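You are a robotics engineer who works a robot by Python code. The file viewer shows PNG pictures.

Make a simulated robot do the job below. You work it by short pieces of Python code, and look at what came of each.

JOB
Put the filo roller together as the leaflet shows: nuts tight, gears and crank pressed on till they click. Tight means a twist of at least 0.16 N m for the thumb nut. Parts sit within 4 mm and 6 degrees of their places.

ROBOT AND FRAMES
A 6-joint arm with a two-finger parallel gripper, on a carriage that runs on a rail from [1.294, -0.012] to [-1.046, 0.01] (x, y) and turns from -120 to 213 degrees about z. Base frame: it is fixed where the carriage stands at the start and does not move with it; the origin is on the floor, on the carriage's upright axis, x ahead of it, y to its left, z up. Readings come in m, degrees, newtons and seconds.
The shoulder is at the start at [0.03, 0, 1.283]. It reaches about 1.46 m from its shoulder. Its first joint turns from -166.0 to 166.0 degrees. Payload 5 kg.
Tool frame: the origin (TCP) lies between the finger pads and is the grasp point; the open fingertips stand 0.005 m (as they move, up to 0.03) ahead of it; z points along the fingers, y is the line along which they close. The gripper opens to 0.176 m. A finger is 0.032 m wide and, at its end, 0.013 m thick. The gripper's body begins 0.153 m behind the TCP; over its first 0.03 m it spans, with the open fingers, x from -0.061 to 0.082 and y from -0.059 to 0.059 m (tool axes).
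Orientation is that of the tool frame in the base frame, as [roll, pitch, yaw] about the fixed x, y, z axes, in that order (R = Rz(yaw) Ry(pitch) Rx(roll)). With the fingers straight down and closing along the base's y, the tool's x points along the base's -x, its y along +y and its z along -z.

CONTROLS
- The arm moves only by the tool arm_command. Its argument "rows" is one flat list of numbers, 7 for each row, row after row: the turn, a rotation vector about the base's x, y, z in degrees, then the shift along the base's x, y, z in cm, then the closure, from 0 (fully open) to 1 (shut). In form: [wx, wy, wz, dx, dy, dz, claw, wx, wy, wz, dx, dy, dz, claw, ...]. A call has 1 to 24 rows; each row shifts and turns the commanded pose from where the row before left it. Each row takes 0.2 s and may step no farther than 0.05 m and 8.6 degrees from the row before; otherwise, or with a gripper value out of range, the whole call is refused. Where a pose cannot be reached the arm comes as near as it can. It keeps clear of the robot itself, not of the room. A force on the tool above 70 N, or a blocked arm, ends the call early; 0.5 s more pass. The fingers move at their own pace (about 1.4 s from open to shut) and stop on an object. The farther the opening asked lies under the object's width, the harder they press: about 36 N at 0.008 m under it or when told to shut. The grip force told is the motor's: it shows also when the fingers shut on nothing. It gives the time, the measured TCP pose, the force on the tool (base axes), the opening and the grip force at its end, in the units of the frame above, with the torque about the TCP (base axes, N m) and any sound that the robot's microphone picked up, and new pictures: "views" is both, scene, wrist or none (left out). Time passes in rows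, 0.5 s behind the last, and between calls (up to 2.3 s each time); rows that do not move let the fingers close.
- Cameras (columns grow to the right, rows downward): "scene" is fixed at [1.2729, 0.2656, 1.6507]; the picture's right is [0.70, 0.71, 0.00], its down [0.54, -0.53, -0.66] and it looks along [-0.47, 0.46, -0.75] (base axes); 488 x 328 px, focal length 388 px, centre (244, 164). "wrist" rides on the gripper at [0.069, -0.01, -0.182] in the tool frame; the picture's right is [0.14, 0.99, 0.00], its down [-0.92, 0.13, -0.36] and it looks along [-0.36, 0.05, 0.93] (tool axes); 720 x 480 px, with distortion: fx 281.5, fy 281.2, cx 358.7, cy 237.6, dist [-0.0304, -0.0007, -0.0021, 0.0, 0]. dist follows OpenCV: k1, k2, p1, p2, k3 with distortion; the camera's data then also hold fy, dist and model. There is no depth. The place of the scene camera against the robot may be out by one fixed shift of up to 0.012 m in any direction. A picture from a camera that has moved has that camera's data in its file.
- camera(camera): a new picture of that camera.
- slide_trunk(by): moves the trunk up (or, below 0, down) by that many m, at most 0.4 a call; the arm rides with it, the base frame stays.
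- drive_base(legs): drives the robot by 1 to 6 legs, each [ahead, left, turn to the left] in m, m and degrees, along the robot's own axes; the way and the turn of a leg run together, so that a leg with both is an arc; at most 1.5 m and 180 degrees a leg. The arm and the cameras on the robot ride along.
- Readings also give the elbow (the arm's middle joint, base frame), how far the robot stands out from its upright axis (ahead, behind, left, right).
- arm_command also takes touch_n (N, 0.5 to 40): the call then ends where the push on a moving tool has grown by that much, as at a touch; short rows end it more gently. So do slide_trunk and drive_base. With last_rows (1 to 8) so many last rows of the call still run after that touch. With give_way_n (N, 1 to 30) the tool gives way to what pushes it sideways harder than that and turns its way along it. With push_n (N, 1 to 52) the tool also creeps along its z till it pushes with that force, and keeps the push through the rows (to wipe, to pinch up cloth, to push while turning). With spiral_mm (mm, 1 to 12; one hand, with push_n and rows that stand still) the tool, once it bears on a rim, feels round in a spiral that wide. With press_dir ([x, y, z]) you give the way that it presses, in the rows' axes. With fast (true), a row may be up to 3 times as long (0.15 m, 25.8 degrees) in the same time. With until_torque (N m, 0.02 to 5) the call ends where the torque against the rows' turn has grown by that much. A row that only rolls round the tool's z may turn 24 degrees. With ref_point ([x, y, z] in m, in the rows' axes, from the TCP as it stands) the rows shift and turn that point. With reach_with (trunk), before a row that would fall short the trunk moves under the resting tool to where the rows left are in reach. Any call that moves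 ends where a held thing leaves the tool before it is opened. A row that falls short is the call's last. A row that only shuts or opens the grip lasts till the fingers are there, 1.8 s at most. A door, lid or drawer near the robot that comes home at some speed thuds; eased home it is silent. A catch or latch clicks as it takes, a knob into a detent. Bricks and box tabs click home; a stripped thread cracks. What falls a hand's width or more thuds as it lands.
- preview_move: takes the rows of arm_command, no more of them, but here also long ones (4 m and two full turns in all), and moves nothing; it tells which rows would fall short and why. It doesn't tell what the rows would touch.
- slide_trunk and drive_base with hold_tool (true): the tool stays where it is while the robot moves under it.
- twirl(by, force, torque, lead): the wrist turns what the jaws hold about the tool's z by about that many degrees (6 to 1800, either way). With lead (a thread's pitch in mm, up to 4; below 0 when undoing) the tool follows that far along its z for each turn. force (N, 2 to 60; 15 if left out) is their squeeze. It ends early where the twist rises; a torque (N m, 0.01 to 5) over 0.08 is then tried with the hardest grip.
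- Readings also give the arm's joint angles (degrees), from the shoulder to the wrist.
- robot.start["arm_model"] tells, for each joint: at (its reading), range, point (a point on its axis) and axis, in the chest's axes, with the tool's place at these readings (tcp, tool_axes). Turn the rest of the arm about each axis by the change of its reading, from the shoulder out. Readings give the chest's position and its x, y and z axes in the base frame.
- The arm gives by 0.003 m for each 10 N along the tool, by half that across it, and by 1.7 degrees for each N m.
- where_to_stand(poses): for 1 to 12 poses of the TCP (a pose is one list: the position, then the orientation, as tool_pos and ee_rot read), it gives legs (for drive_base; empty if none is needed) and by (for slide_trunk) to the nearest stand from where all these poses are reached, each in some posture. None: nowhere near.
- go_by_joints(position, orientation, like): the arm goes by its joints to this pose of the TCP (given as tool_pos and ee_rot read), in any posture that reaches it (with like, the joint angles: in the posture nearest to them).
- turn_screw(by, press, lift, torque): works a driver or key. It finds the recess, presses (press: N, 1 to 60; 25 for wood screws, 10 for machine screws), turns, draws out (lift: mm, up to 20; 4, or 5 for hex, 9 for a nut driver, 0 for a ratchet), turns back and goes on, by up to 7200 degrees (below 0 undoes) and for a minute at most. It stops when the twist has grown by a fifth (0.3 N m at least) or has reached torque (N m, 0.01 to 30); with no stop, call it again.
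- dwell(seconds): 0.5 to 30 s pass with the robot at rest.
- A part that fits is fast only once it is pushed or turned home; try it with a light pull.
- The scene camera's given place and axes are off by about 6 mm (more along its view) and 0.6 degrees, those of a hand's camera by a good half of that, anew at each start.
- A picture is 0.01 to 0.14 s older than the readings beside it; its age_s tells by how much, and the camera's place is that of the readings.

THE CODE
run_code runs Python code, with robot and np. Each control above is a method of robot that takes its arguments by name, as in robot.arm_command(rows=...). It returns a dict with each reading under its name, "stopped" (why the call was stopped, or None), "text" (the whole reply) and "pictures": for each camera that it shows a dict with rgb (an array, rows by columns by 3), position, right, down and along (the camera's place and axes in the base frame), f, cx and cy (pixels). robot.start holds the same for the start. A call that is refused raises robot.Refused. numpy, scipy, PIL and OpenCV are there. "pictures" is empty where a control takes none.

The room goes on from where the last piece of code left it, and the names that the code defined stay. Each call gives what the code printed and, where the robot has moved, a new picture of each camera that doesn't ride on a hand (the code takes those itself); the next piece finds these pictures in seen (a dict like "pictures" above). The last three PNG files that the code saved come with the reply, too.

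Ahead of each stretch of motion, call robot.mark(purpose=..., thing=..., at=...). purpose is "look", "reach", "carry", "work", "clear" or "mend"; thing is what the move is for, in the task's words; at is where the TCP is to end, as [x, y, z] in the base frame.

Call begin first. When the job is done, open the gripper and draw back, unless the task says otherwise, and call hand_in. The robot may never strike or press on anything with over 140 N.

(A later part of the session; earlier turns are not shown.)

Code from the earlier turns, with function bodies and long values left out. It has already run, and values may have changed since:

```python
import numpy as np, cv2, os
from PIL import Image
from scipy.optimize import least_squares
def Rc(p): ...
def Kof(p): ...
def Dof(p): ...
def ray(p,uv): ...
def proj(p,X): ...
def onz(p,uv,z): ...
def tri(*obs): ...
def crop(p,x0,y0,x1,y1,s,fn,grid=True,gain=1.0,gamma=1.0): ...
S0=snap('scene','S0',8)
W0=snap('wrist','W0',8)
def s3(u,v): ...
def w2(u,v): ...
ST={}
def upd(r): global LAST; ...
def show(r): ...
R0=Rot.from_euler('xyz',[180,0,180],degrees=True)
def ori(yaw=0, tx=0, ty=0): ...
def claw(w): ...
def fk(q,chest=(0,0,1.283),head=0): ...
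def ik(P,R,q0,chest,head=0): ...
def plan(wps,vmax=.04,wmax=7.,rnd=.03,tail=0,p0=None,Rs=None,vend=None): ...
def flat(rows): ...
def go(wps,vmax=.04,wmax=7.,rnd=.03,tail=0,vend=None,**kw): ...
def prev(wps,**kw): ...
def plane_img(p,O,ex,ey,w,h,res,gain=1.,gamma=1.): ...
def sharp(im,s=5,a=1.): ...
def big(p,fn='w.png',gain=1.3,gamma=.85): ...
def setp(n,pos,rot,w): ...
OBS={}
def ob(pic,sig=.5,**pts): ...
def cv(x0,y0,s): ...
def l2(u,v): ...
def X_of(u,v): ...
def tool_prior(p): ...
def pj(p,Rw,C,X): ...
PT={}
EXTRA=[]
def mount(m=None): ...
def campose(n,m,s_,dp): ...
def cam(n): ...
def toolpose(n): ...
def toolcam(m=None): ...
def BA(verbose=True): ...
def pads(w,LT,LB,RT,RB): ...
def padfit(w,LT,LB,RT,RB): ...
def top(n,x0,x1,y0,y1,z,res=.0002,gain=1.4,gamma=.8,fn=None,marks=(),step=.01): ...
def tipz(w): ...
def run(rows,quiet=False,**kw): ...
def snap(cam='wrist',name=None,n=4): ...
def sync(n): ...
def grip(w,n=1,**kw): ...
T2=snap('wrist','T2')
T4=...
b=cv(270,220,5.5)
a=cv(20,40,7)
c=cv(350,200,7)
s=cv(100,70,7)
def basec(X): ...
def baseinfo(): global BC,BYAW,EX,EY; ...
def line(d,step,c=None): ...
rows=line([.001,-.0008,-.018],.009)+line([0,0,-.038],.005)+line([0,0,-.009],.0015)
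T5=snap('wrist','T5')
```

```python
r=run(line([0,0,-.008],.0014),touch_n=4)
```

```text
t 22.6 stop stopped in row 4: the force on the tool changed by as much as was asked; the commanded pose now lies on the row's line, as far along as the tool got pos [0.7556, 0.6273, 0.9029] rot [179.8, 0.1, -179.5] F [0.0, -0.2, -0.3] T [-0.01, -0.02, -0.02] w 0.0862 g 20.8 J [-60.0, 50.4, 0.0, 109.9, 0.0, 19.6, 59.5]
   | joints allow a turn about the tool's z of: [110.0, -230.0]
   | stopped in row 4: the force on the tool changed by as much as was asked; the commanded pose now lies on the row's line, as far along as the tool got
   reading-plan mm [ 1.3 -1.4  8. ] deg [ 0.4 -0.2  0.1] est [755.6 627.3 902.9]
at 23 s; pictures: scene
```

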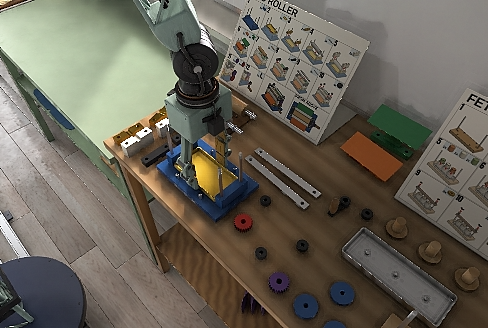

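```python
def zon(n,uv,xy):
    o,d=ray(cam(n),uv);t=np.dot(np.array(xy)[:2]-o[:2],d[:2])/np.dot(d[:2],d[:2]);X=o+d*t;return round(X[2]*1e3,1),round(np.linalg.norm(X[:2]-np.array(xy)[:2])*1e3,1)
c=cv(0,15,4.5)
print('table',zon('T2',c(697,672),PT['baseBR']),'base top at pedestal',zon('T2',c(437,594),PT['pedBRo']), 'strap',zon('T2',c(1031,75),onz(cam('T2'),c(1012,58),.8552)))
T6=snap('wrist','T6');S1=snap('scene','S1')
crop(T6,255,0,555,200,5,'a.png',True,1.1,.8)
crop(T6,255,240,555,400,5,'b.png',True,1.3,.8)
crop(S1,150,130,270,230,10,'c.png',True,1.2,.8)
```

```text
table (np.float64(851.8), np.float64(0.7)) base top at pedestal (np.float64(865.3), np.float64(0.7)) strap (np.float64(848.5), np.float64(0.4))
at 23 s; pictures: a.png, b.png, c.png
```

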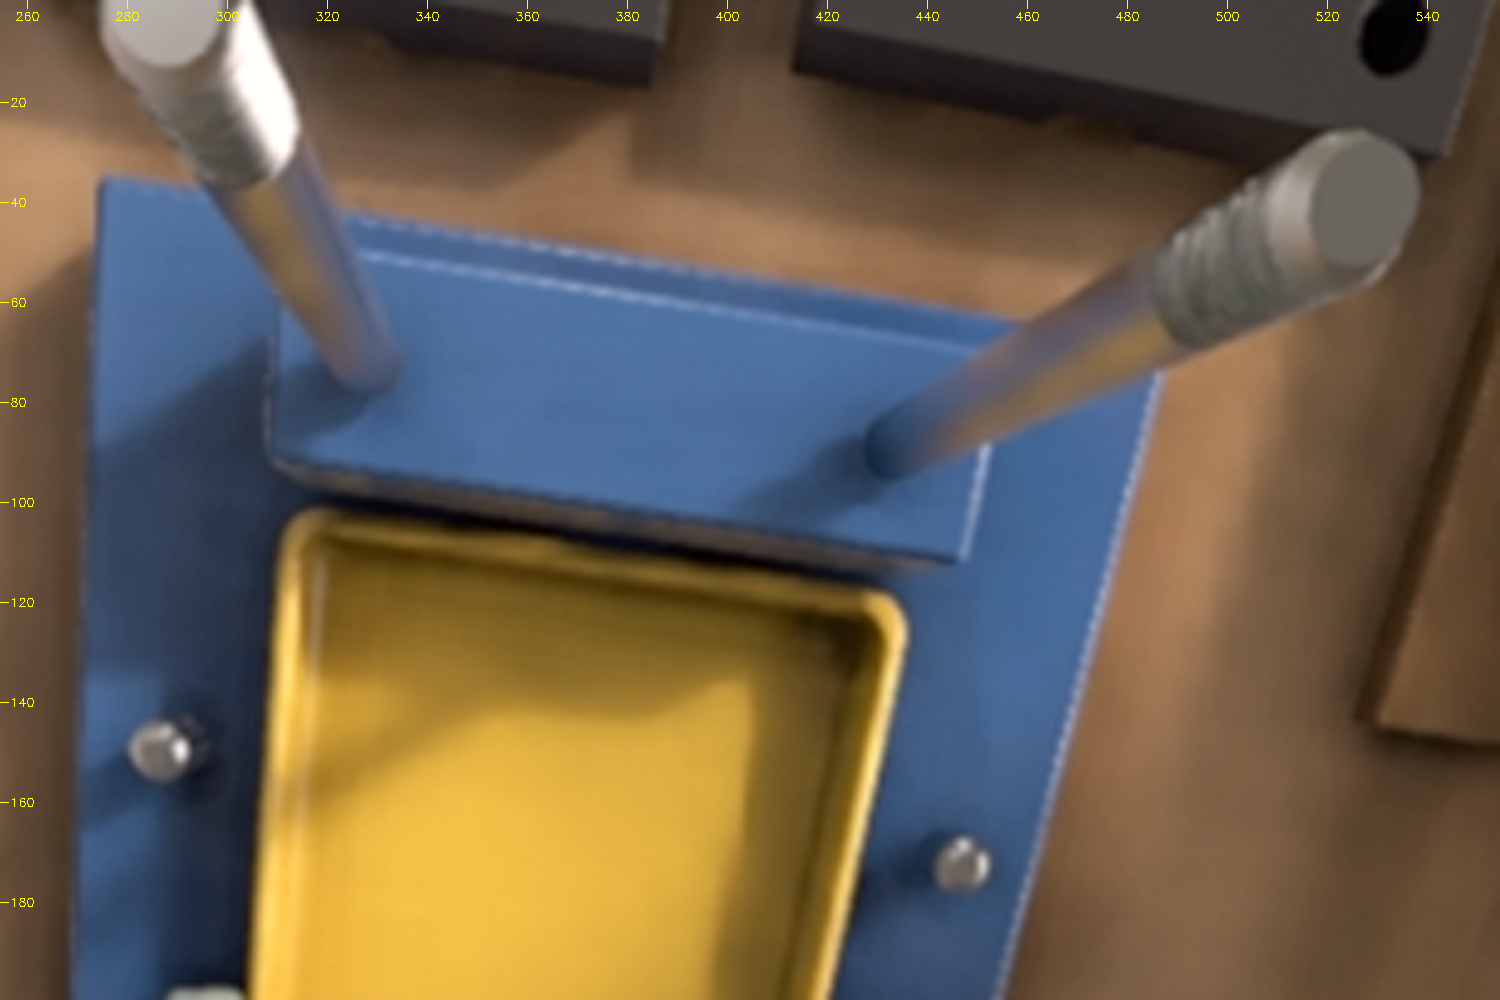

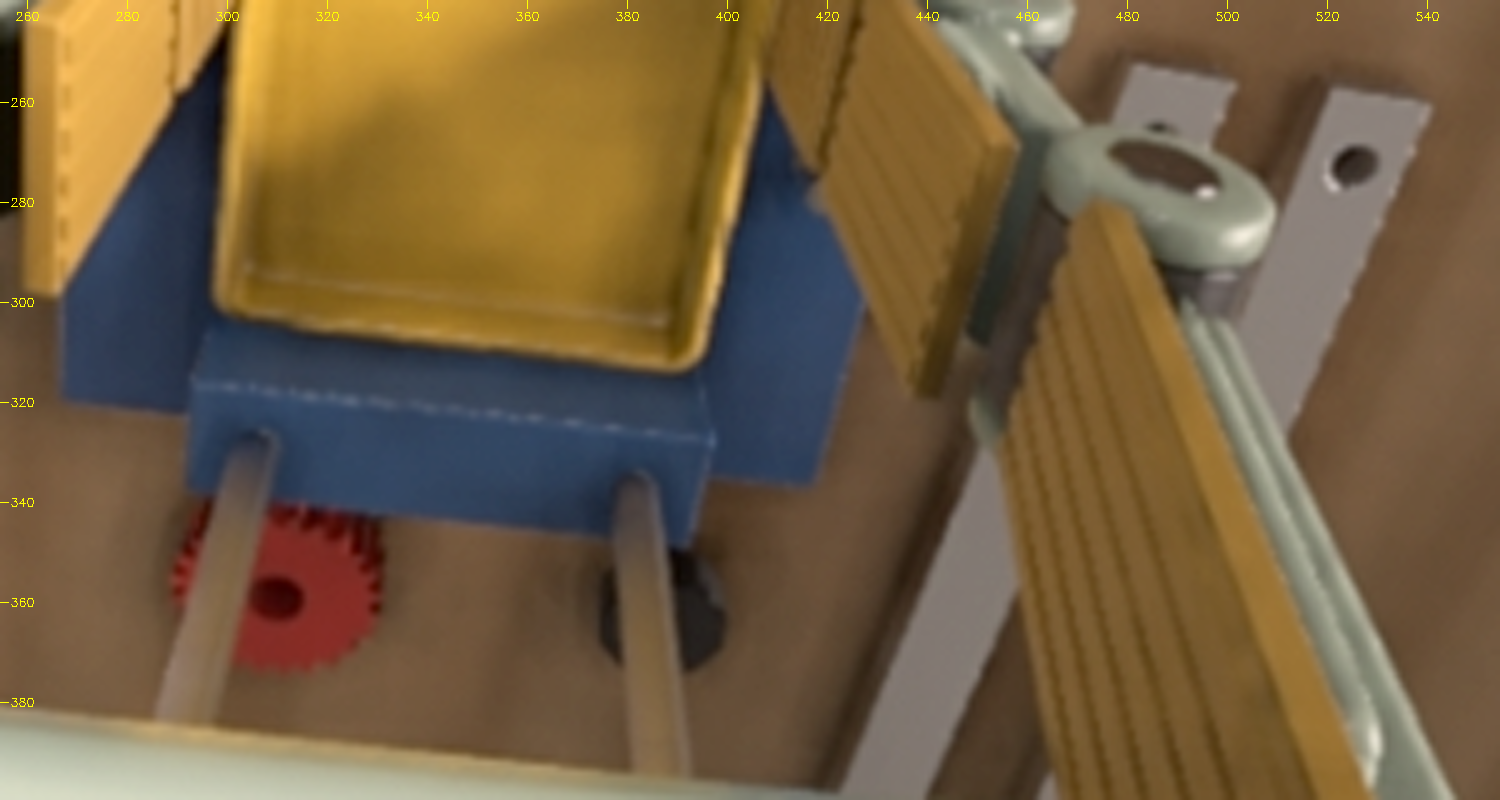

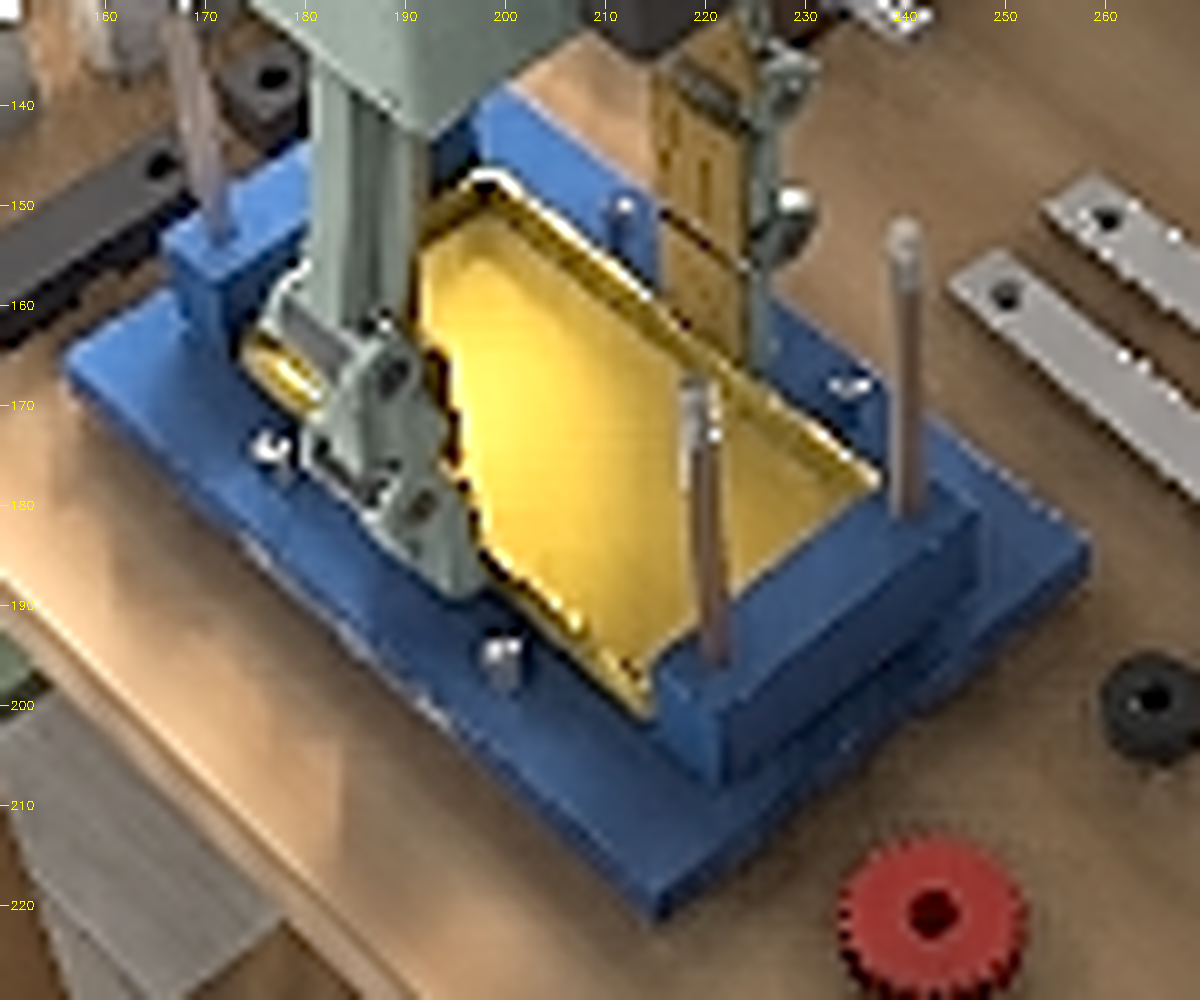

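```python
a=cv(255,0,5);b=cv(255,240,5)
ob('T6',.5,tipBL=a(1363,200),cB1=a(1394,37),baseFL=a(100,177),pinFL=a(156,752),pinBL=a(963,869),red=b(277,598),baseFR=b(62,401),baseBR=b(815,486),sB0=b(1353,166),pedBRi=b(714,437),pedBRo=b(692,549))
ob('T6',1.,footFL=a(366,360),footBL=a(898,445),footFR=b(256,447),footBR=b(635,490))
BA();baseinfo()
print((toolpose('T6')[0]*1e3).round(1),np.degrees((toolpose('T6')[1]*R0.inv()).as_rotvec()).round(2), PT['baseFL'],PT['pedBRi'],PT['footBR'])
top('T6',.63,.87,.56,.70,.864+toolpose('T6')[0][2]-toolpose('T2')[0][2],fn='a.png',gain=1.1,marks=[BC+sx*.081*EX+sy*.043*EY for sx in(-1,0,1) for sy in(-1,0,1)]);
```

```text
mount mm [ 4.5  1.4 -4.6] [0.4 0.4 0.5] deg [0.14 0.01 0.07] [0.08 0.08 0.06]
scene [-3.5 -4.2 -1.8] [-0.67 -0.42  0.05]
L1 21 rms 0.03 [-0.3 -0.  -0.1] [-0.    0.02 -0.  ] []
L2 26 rms 0.27 [ 0.2 -0.9  0.3] [-0.03 -0.01 -0.01] [('sB1', 1.3)]
S0 29 rms 0.51   [('tipFL', 1.3)]
T1 34 rms 0.58 [ 0.4  0.7 -0.3] [-0.   -0.01  0.  ] [('nutB', 3.1)]
T2 12 rms 0.29 [-0.4  0.   0.3] [ 0.01 -0.   -0.02] []
T4 16 rms 0.28 [-0.1 -0.3 -0.5] [-0.04  0.04  0.01] []
T6 15 rms 0.38 [0.2 0.2 0. ] [ 0.03 -0.03 -0.02] []
W0 62 rms 0.37 [0.  0.4 0.3] [ 0.03 -0.    0.04] [('footBR', 1.3), ('footFL', 1.5)]
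base [748.4 629.6 999.3] yaw 0.38 pitch 190.84864751885775 63.94086587195644
[755.2 628.9 901.9] [ 0.18 -0.09  0.44] [0.63143876 0.55456962 0.86415842] [0.83131297 0.67388892 0.89618254] [0.84357095 0.66238094 0.89756022]
at 23 s; pictures: a.png
```

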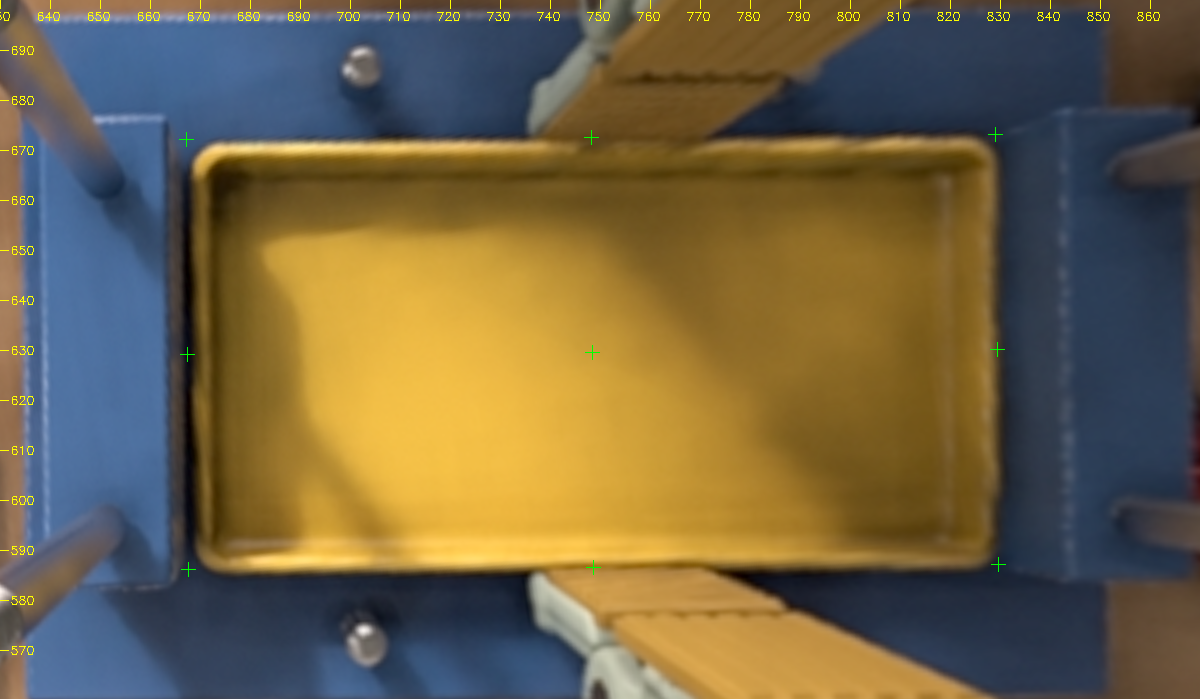

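```python
A=top('W0',.44,.64,.51,.76,.864,res=.00025,gain=1.0,gamma=1);B=top('S0',.44,.64,.51,.76,.864,res=.00025,gain=1.0,gamma=1)
Image.fromarray(np.hstack([A,B])).save('a.png')
crop(W0,370,95,530,200,8,'b.png',True,1.0,1)
crop(S0,105,95,200,165,12,'c.png',True,1.0,1)
```

```text
at 23 s; pictures: a.png, b.png, c.png
```

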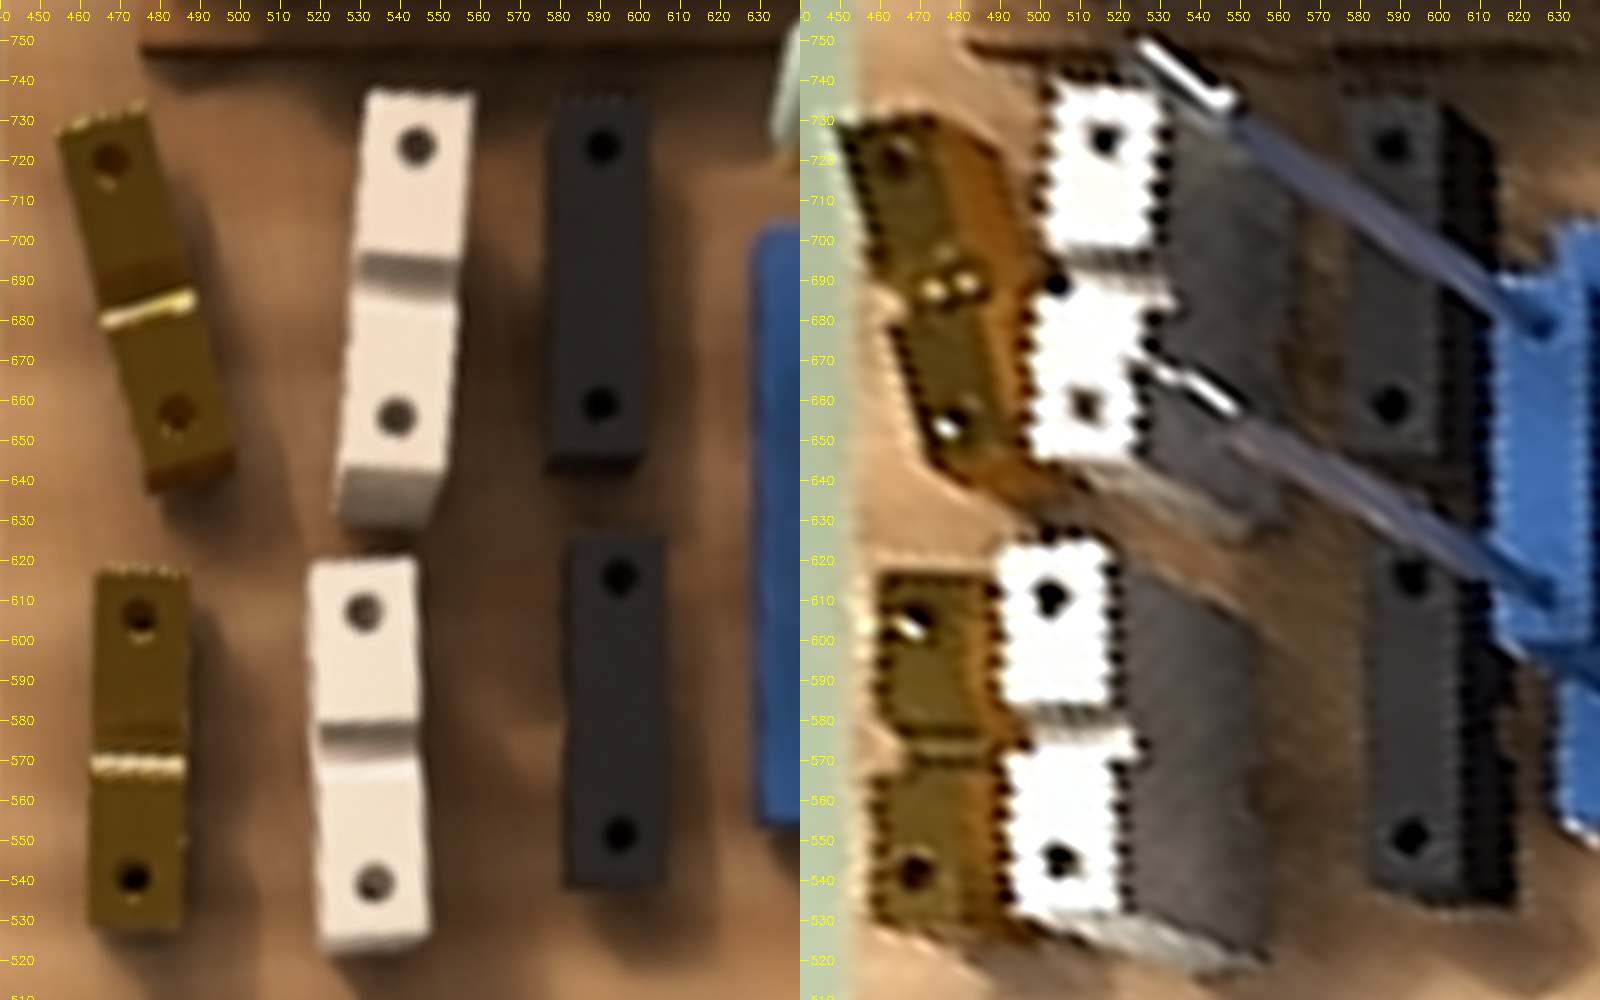

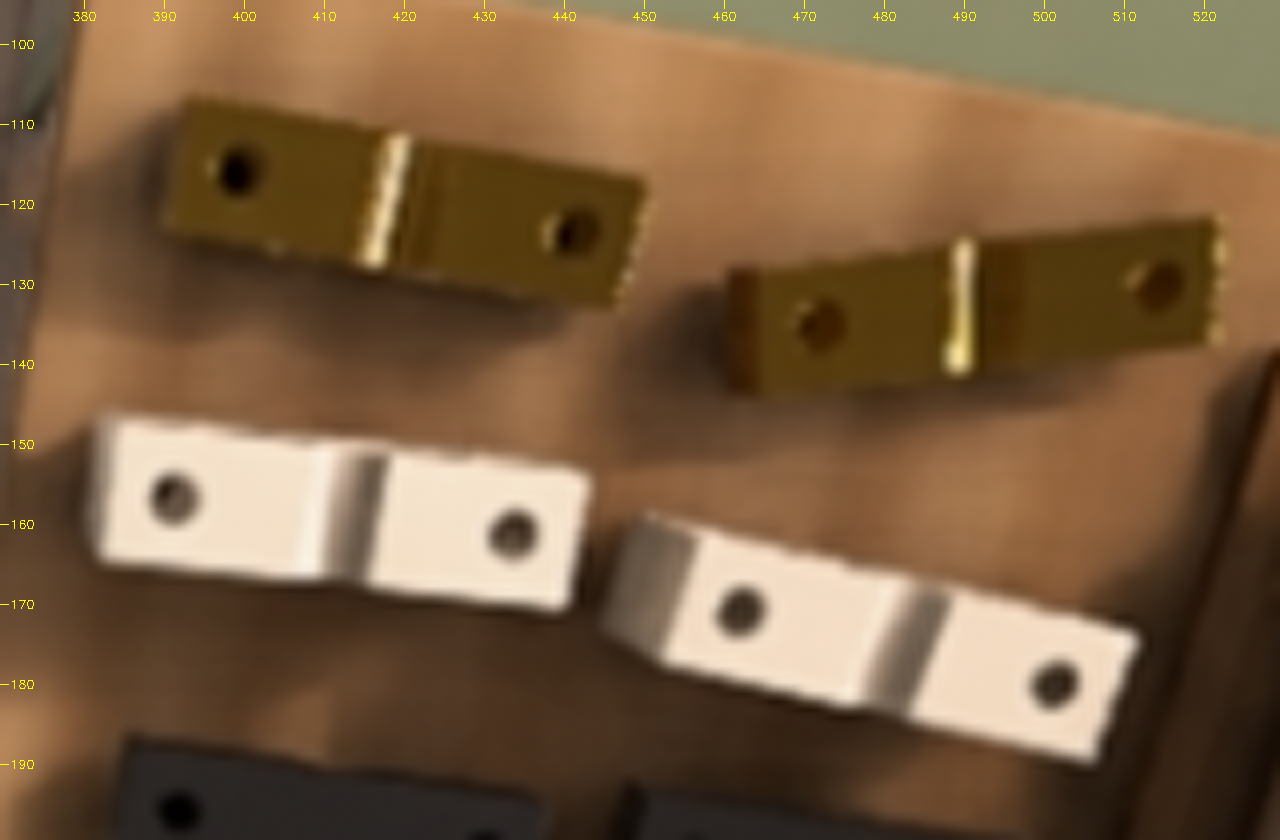

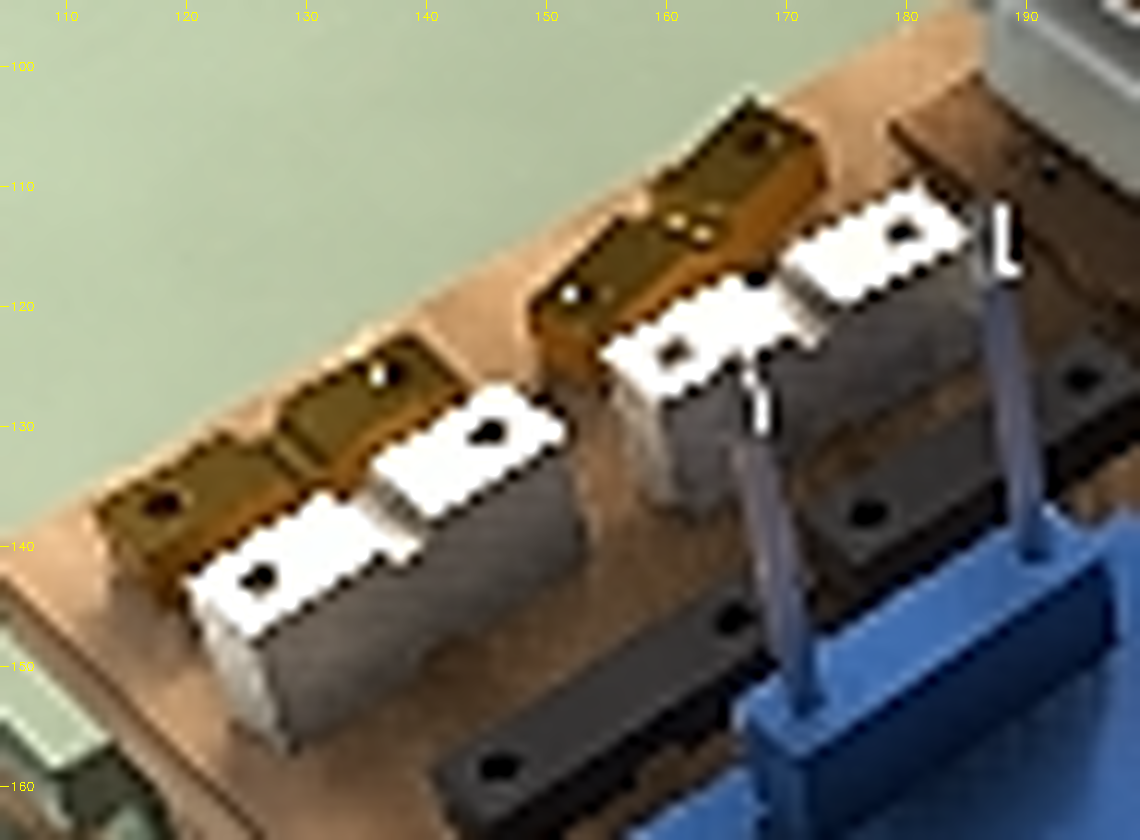

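```python
b=cv(370,95,8);c=cv(105,95,12)
ob('W0',.5,bA0=b(238,170),bA1=b(574,231),bB0=b(819,324),bB1=b(1157,285),wA0=b(174,498),wA1=b(513,534),wB0=b(741,611),wB1=b(1054,684))
ob('S0',.6,bA0=c(162,504),bA1=c(384,373),bB0=c(576,292),bB1=c(755,140),wA0=c(260,577),wA1=c(488,432),wB0=c(674,351),wB1=c(901,231))
OBS.pop(('T1','nutB'))
BA(False)
for k in('bA','bB','wA','wB','cA','cB'): print(k,(PT[k+'0']*1e3).round(1),(PT[k+'1']*1e3).round(1))
crop(T6,190,185,330,380,6,'a.png',True,1.1,.9)
crop(T6,400,200,540,395,6,'b.png',True,1.1,.9)
im=np.hstack([np.array(Image.open('a.png')),np.array(Image.open('b.png'))]);Image.fromarray(im).save('a.png');os.remove('b.png')
```

```text
bA [473.4 539.9 868.9] [474.8 603.4 870.9]
bB [484.1 653.2 871.4] [467.8 716.9 868.5]
wA [531.4 535.8 891.3] [528.9 599.4 891.2]
wB [536.7 645.8 890.5] [541.4 709.4 890.5]
cA [594.7 551.5 865.4] [594.4 615.3 865.7]
cB [589.6 658.3 866.1] [590.1 722.3 865.5]
at 23 s; pictures: a.png
```

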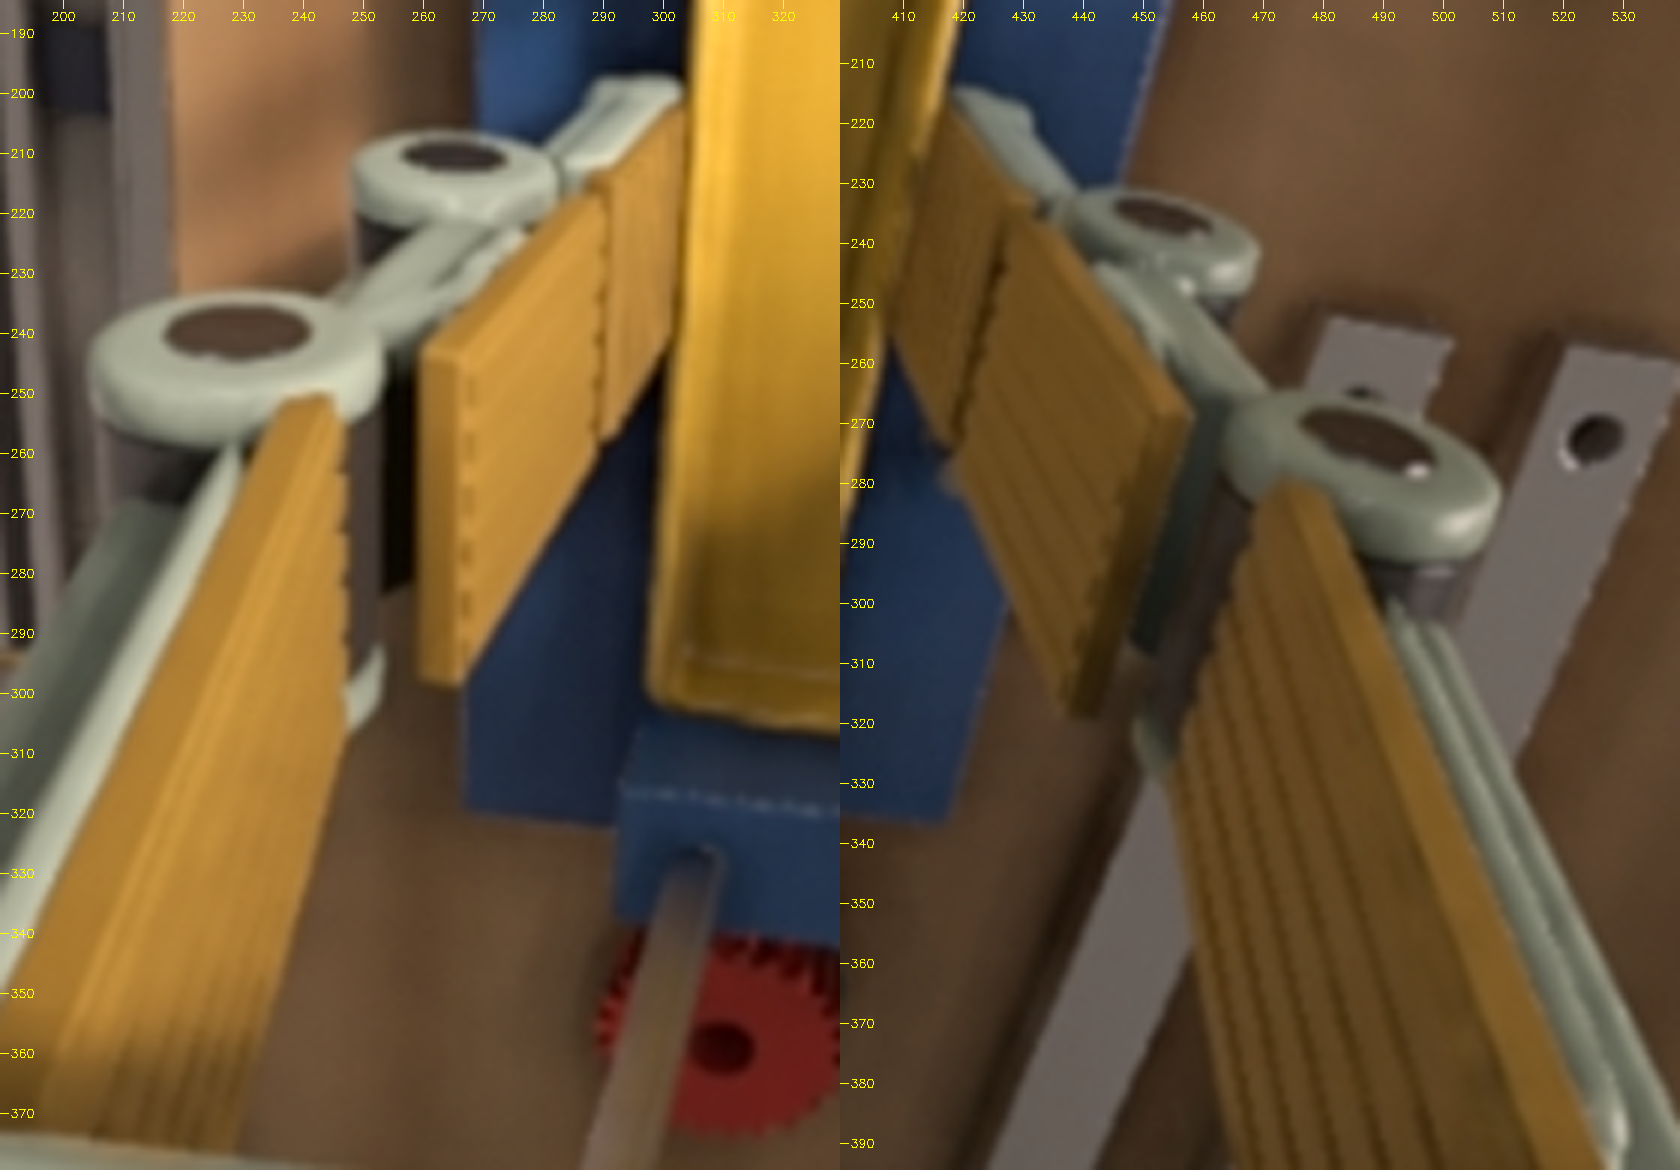

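```python
for nm,o in(('k1',[w2(341,424),w2(1086,523),(265.4,210.7),(453.4,235.8)]),('k2',[w2(176,493),w2(1223,625),(229.3,239.8),(487.4,272.9)])):
    def f(x): return (proj(toolcam(),[[x[0],s_*(w/2+x[1]),t-x[2]] for w,t in((.1759,.005),(.0862,.005+x[3])) for s_ in(-1,1)])-np.array(o)).ravel()
    s=least_squares(f,[.02,.015,.04,.022],x_scale=.001);print(nm,(s.x*1e3).round(1),s.fun.round(1))
print(tipz(.0862),tipz(.024),tipz(.1151))
```

```text
k1 [18.5 15.9 48.3 23.2] [-1.4  0.1 -1.  -0.8  0.3  0.3 -0.1  0.1]
k2 [17.6 18.4 95.1 23.5] [ 0.   0.8  0.2 -0.9 -0.1  0.2 -0.1 -0.2]
0.028141373700422134 0.02914249833817184 0.0239672208363588
at 23 s; pictures: none, as the robot has not moved
```

```python
sync('T6')
robot.mark(purpose='clear',thing='tray',at=[.75,.628,1.04])
grip(.098,quiet=True)
robot.mark(purpose='reach',thing='brass block',at=[.474,.5717,.935])
r=go([([.75,.628,1.065],None,None),([.52,.58,1.05],ori(75),claw(.04)),([.474,.5717,.935],ori(88.7),claw(.034))],vmax=.045,wmax=8.4,rnd=.05)
B1=snap('wrist','B1');big(B1,gain=1.1)
```

```text
t 26.1 stop None pos [0.6067, 0.5971, 1.0563] rot [-179.9, 0.3, -132.9] F [0.3, 0.6, 0.0] T [0.0, 0.06, -0.01] w 0.0585 g 0.0 J [-70.3, 33.9, 0.0, 121.3, -0.6, 24.5, 23.6]
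   | out of reach, approached as far as the arm can: row 11 (row 11: the arm would meet the robot's body; short by 0.015 m and 5.0 degrees)
   | joints allow a turn about the tool's z of: [150.0, -190.0]
   reading-plan mm [132.7  25.4 121.3] deg [  0.25  -0.21 -41.6 ] est [ 606.7  597.1 1056.3]
at 26 s; pictures: scene, w.png
```

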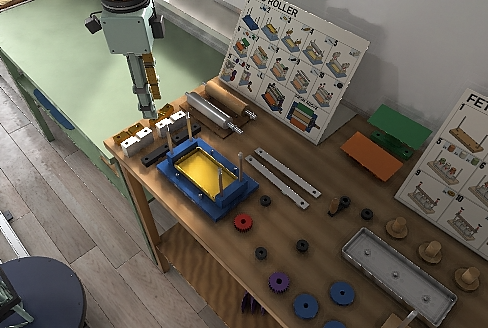

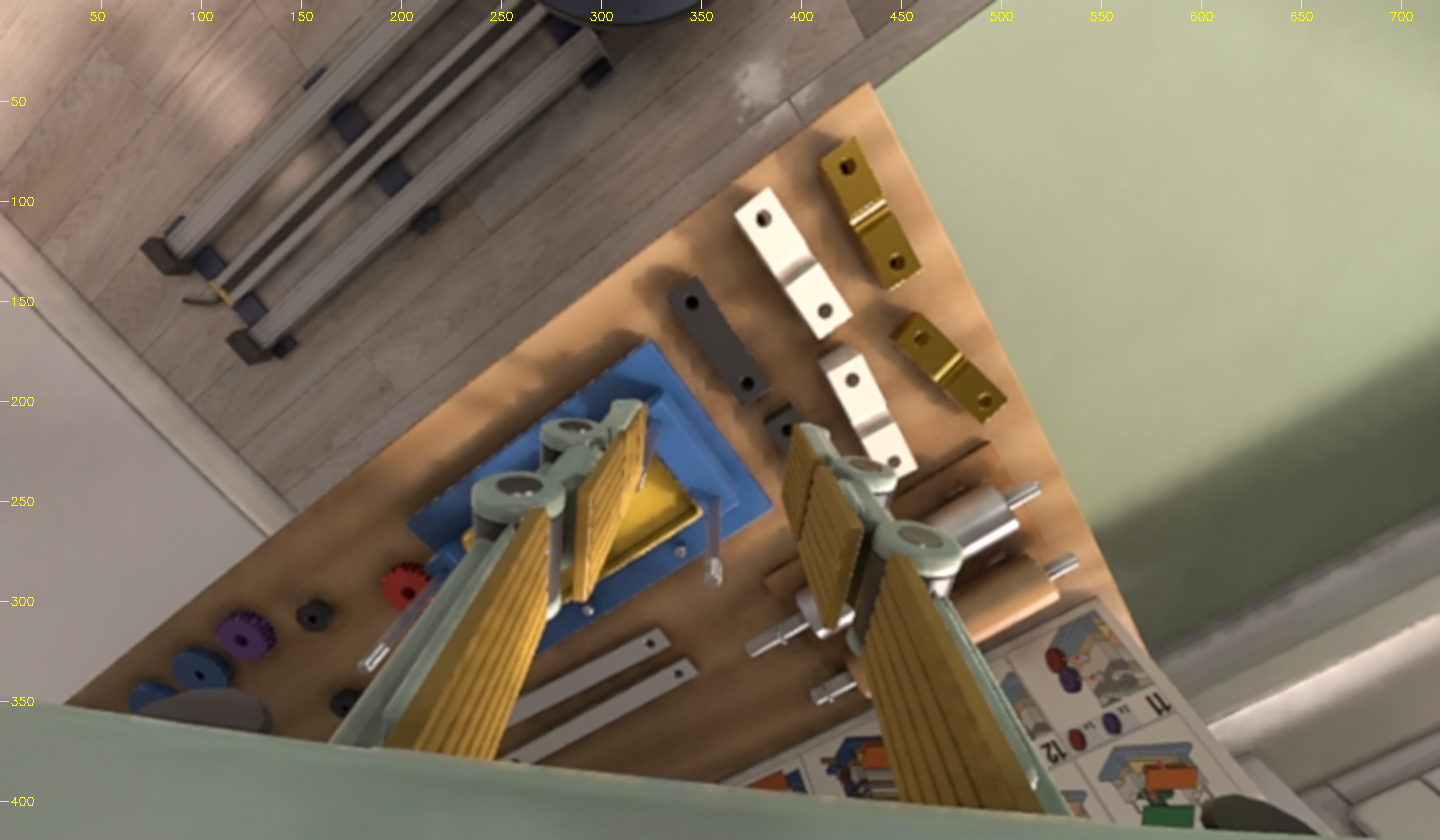

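```python
def pv(*tg):
    rows=[];p=ST['p'];R=ST['R']
    for P,Rn in tg:
        rows+=[*np.degrees((Rn*R.inv()).as_rotvec()),*((np.array(P)-p)*100),ST['claw']];p=np.array(P);R=Rn
    return robot.preview_move(rows=[float(x) for x in rows])['text']
ch=np.array(LAST['chest position']);print(ch,LAST['stands out'],LAST['trunk travel left (down, up)'])
for P,yw in [([.474,.572,.935],88.7),([.474,.572,.882],88.7),([.474,.572,.935],0),([.474,.572,.935],-91),([.653,.629,1.05],90),([.653,.629,1.05],0),([.653,.629,.93],90),([.476,.685,.935],104),([.476,.685,1.05],104),([.53,.568,.93],92),([.53,.568,1.08],92),([.53,.568,1.08],0)]:
    print(P,yw,ik(np.array(P),ori(yw),LAST['joint angles'],ch)[0],pv((P,ori(yw))))
```

```text
[ 0.3586 -0.0034  1.2825] [1.167, 1.635, 0.67, 0.247] [-0.25, 0.1]
[0.474, 0.572, 0.935] 88.7 [-81.6  42.8   0.  129.5   0.    7.6  -7.2] every row is in reach
[0.474, 0.572, 0.882] 88.7 [-8.160e+01  4.810e+01  0.000e+00  1.291e+02  1.000e-01  2.800e+00
 -7.200e+00] every row is in reach
[0.474, 0.572, 0.935] 0 [-81.6  42.8   0.  129.5   0.    7.6  81.5] every row is in reach
[0.474, 0.572, 0.935] -91 [-81.5  42.8   0.  129.5   0.5   7.6 172. ] every row is in reach
[0.653, 0.629, 1.05] 90 [-67.3  36.7   0.  115.2   0.   28.1 -22.7] every row is in reach
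[0.653, 0.629, 1.05] 0 [-67.3  36.7   0.  115.2   0.   28.1  67.3] every row is in reach
[0.653, 0.629, 0.93] 90 [-67.3  46.4   0.  116.1   0.   17.5 -22.7] every row is in reach
[0.476, 0.685, 0.935] 104 [-82.8  46.3   0.  115.    0.   18.7 -21.2] every row is in reach
[0.476, 0.685, 1.05] 104 [-82.8  37.1   0.  114.1   0.   28.8 -21.2] would fall short: row 1 (row 1: the arm would meet the robot's body; short by 0.156 m and 56.0 degrees; the last pose is in reach with the trunk moved by 0.05 m; with reach_with the robot looks for a place from which the rows are in reach)
[0.53, 0.568, 0.93] 92 [-76.1  43.5   0.  128.6   0.    7.9 -15.9] every row is in reach
[0.53, 0.568, 1.08] 92 [-76.1  29.5   0.  126.9   0.   23.6 -15.9] would fall short: row 1 (row 1: the arm would meet the robot's body; short by 0.086 m and 44.0 degrees; no clear posture reaches the last pose from here; it does with the tool turned by [-30.0, -1.0, 0.0] degrees about the base axes; with reach_with the robot looks for a place from which the rows are in reach)
[0.53, 0.568, 1.08] 0 [-76.1  29.5   0.  126.9   0.   23.6  76.1] would fall short: row 1 (row 1: the arm would meet the robot's body; short by 0.086 m and 47.0 degrees; no clear posture reaches the last pose from here; it does with the tool turned by [-30.0, 0.0, 0.0] degrees about the base axes; with reach_with the robot looks for a place from which the rows are in reach)
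at 26 s; pictures: scene
```

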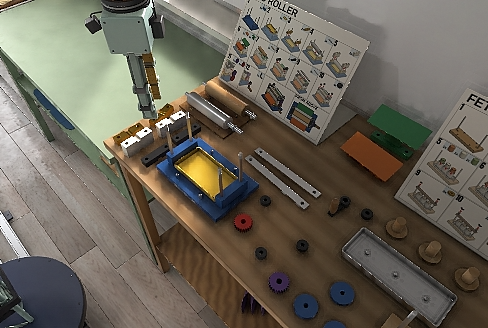

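```python
import re
def pol(az,r_,z): return [ch[0]+r_*np.cos(np.radians(az)),ch[1]+r_*np.sin(np.radians(az)),z]
for az in(0,20,40,60,75,90,105,120):
    res=None
    for r_,z in[(.72,1.05),(.68,1.05),(.65,1.05),(.62,1.05),(.62,1.09),(.58,1.09),(.55,1.12),(.5,1.15),(.45,1.2)]:
        t=pv((pol(67,.8,1.05),ori(47)),(pol((67+az)/2,.8,1.05),ori(47)),(pol(az,.8,1.05),ori(47)),(pol(az,r_,z),ori(47)))
        q=ik(np.array(pol(az,r_,z)),ori(47),[-az,30,0,120,0,30,az-47],ch)[0]
        if 'every' not in t: print(az,'fails at',r_,z,q,t[:110]);break
    else: print(az,'all ok',q)
```

```text
0 all ok [ -0.    8.9   0.  141.    0.   30.1 -47. ]
20 all ok [-21.4   9.    0.  140.8   0.   30.2 -25.6]
40 fails at 0.55 1.12 [-42.1  22.8   0.  133.    0.   24.2  -4.9] would fall short: row 4 (row 4: the arm would meet the robot's body; short by 0.035 m and 0.0 degrees; the las
60 fails at 0.62 1.09 [-62.5  29.5   0.  124.5   0.   26.   15.5] would fall short: row 4 (row 4: the arm would meet the robot's body; short by 0.024 m and 0.0 degrees; the las
75 fails at 0.72 1.05 [-77.3  38.1   0.  111.5   0.   30.4  30.3] would fall short: row 4 (row 4: the arm would meet the robot's body; short by 0.006 m and 0.0 degrees; the las
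90 fails at 0.72 1.05 [-92.4  38.5   0.  110.5   0.   31.   45.4] would fall short: row 4 (row 4: the arm would meet the robot's body; short by 0.076 m and 0.0 degrees; no clea
105 fails at 0.72 1.05 [-107.3   38.9    0.   109.4    0.    31.7   60.3] would fall short: row 3, 4 (row 3: the arm would meet the robot's body; short by 0.214 m and 0.0 degrees; no c
120 fails at 0.72 1.05 [-122.    39.3    0.   108.4    0.    32.3   75. ] would fall short: row 2, 3, 4 (row 2: the arm would meet the robot's body; short by 0.068 m and 0.0 degrees; a
at 26 s; pictures: scene
```

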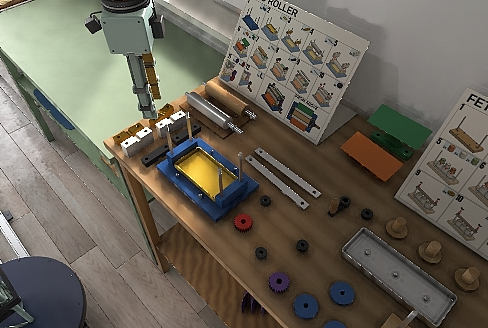

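```python
robot.mark(purpose='mend',thing='brass block',at=[.607,.597,1.056])
h=np.radians(95+.54);D=.49
r=upd(robot.drive_base(legs=[[0,0,95],[float(D*np.cos(h)),float(-D*np.sin(h)),0]],hold_tool=True)); print(r['text'])
```

```text
time: 49.8
tool_pos: [0.6049, 0.5954, 1.0547]
ee_rot: [-179.9, -0.3, -132.4]
contact_force: [-0.1, -0.6, -0.4]
torque: [-0.06, 0.0, -0.02]
width: 0.0585
grip_force: 0.1
joint angles: [-19.7, 33.4, 0.0, 122.8, 0.5, 24.1, 65.1]
elbow: [0.694, 0.3854, 1.8011]
trunk travel left (down, up): [-0.25, 0.1]
robot x, y, heading: [0.8521, -0.0041, 93.7]
stands out: [0.689, 0.247, 2.133, 0.679]
chest position: [0.8533, -0.0075, 1.2833]
chest axes: [[-0.0612, 0.9981, -0.0002], [-0.9981, -0.0612, 0.0], [0.0, 0.0002, 1.0]]
at 50 s; pictures: scene
```

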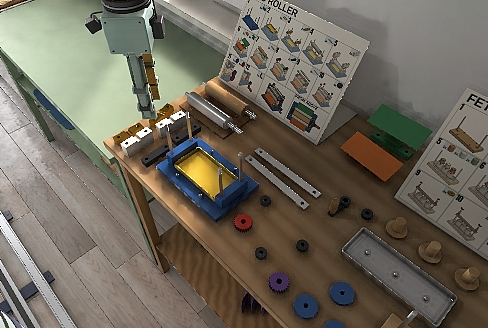

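```python
ST['claw']=claw(.0585);ch=np.array(LAST['chest position']);HEAD=93.6
for P,yw in [([.474,.572,.882],88.7),([.53,.568,1.08],92),([.653,.629,1.1],90),([.844,.629,1.1],90),([.844,.598,1.1],0),([1.0,.573,.88],0),([1.0,.573,1.1],0),([1.015,1.09,.95],0)]:
    print(P,yw,ik(np.array(P),ori(yw),LAST['joint angles'],ch,HEAD)[0],pv((P,ori(yw)))[:150])
def run2(wps,**kw):
    rows=plan(wps,**{k:kw.pop(k) for k in('vmax','wmax','rnd','tail','vend') if k in kw})
    t=robot.preview_move(rows=flat(rows[:24]))['text']
    if 'every row' not in t: raise RuntimeError(t)
    return run(rows,**kw)
go=run2
robot.mark(purpose='reach',thing='brass block',at=[.474,.5717,.935])
r=go([([.49,.575,1.02],ori(80),claw(.04)),([.474,.5717,.935],ori(88.7),claw(.033))],vmax=.04,wmax=8.4,rnd=.05)
B2=snap('wrist','B2');big(B2,gain=1.1)
```

```text
[0.474, 0.572, 0.882] 88.7 [-30.9  50.    0.  118.2   0.   11.8  35.8] every row is in reach
[0.53, 0.568, 1.08] 92 [-26.9  31.7   0.  121.3   0.   26.9  28.5] every row is in reach
[0.653, 0.629, 1.1] 90 [-14.5  30.4   0.  120.1   0.   29.4  18.1] every row is in reach
[0.844, 0.629, 1.1] 90 [  2.9  28.8   0.  124.1   0.   27.1   0.7] every row is in reach
[0.844, 0.598, 1.1] 0 [  2.9  27.2   0.  127.9   0.   24.9  90.7] every row is in reach
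[1.0, 0.573, 0.88] 0 [ 18.7  48.2   0.  130.5   0.2   1.3  74.7] every row is in reach
[1.0, 0.573, 1.1] 0 [ 18.7  26.9   0.  128.6   0.   24.5  74.9] every row is in reach
[1.015, 1.09, 0.95] 0 [12.3 72.5  0.  41.9  0.  65.6 81.3] every row is in reach
t 52.1 stop None pos [0.4736, 0.5725, 0.9357] rot [-179.8, 0.1, -91.3] F [-0.4, -0.7, 0.4] T [0.02, -0.03, -0.02] w 0.0335 g 0.0 J [-31.1, 45.3, 0.0, 118.5, -0.6, 16.2, 36.4]
   | joints allow a turn about the tool's z of: [130.0, -210.0]
   reading-plan mm [-0.4  0.8  0.7] deg [ 0.1 -0.2 -0. ] est [473.9 571.9 935.2]
at 52 s; pictures: scene, w.png
```

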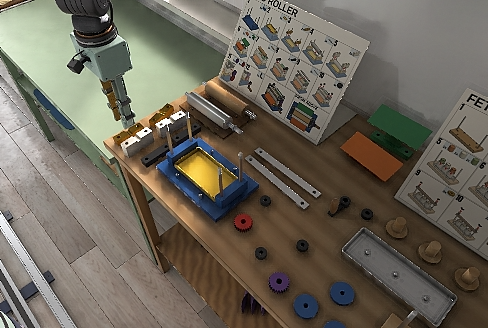

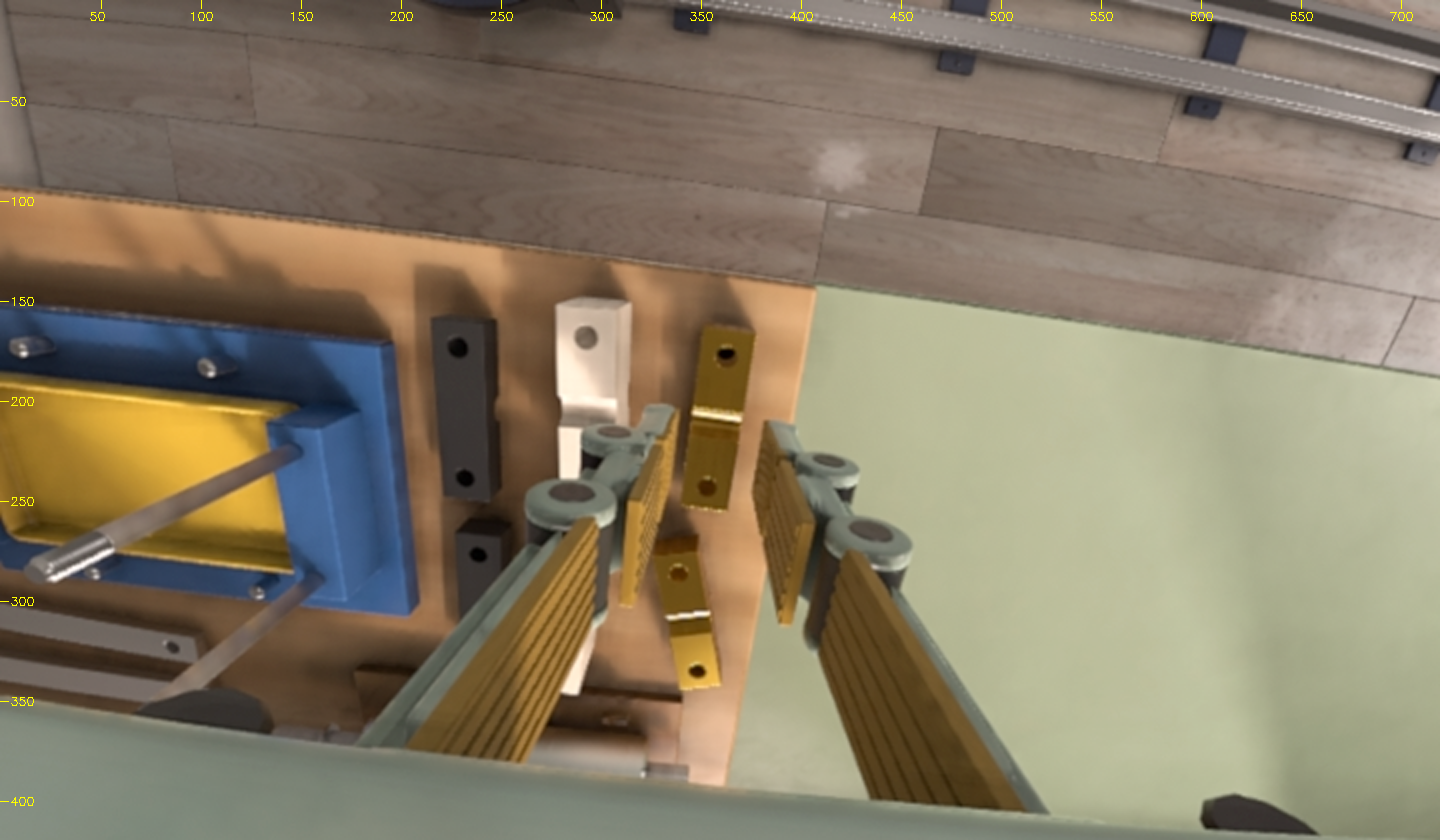

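```python
crop(B2,200,140,400,350,6.5,'a.png',True,1.0,.9)
crop(B2,0,145,215,340,6.5,'b.png',True,1.2,.9)
crop(B1,280,60,520,310,5.5,'c.png',True,1.1,.9)
```

```text
at 52 s; pictures: a.png, b.png, c.png
```

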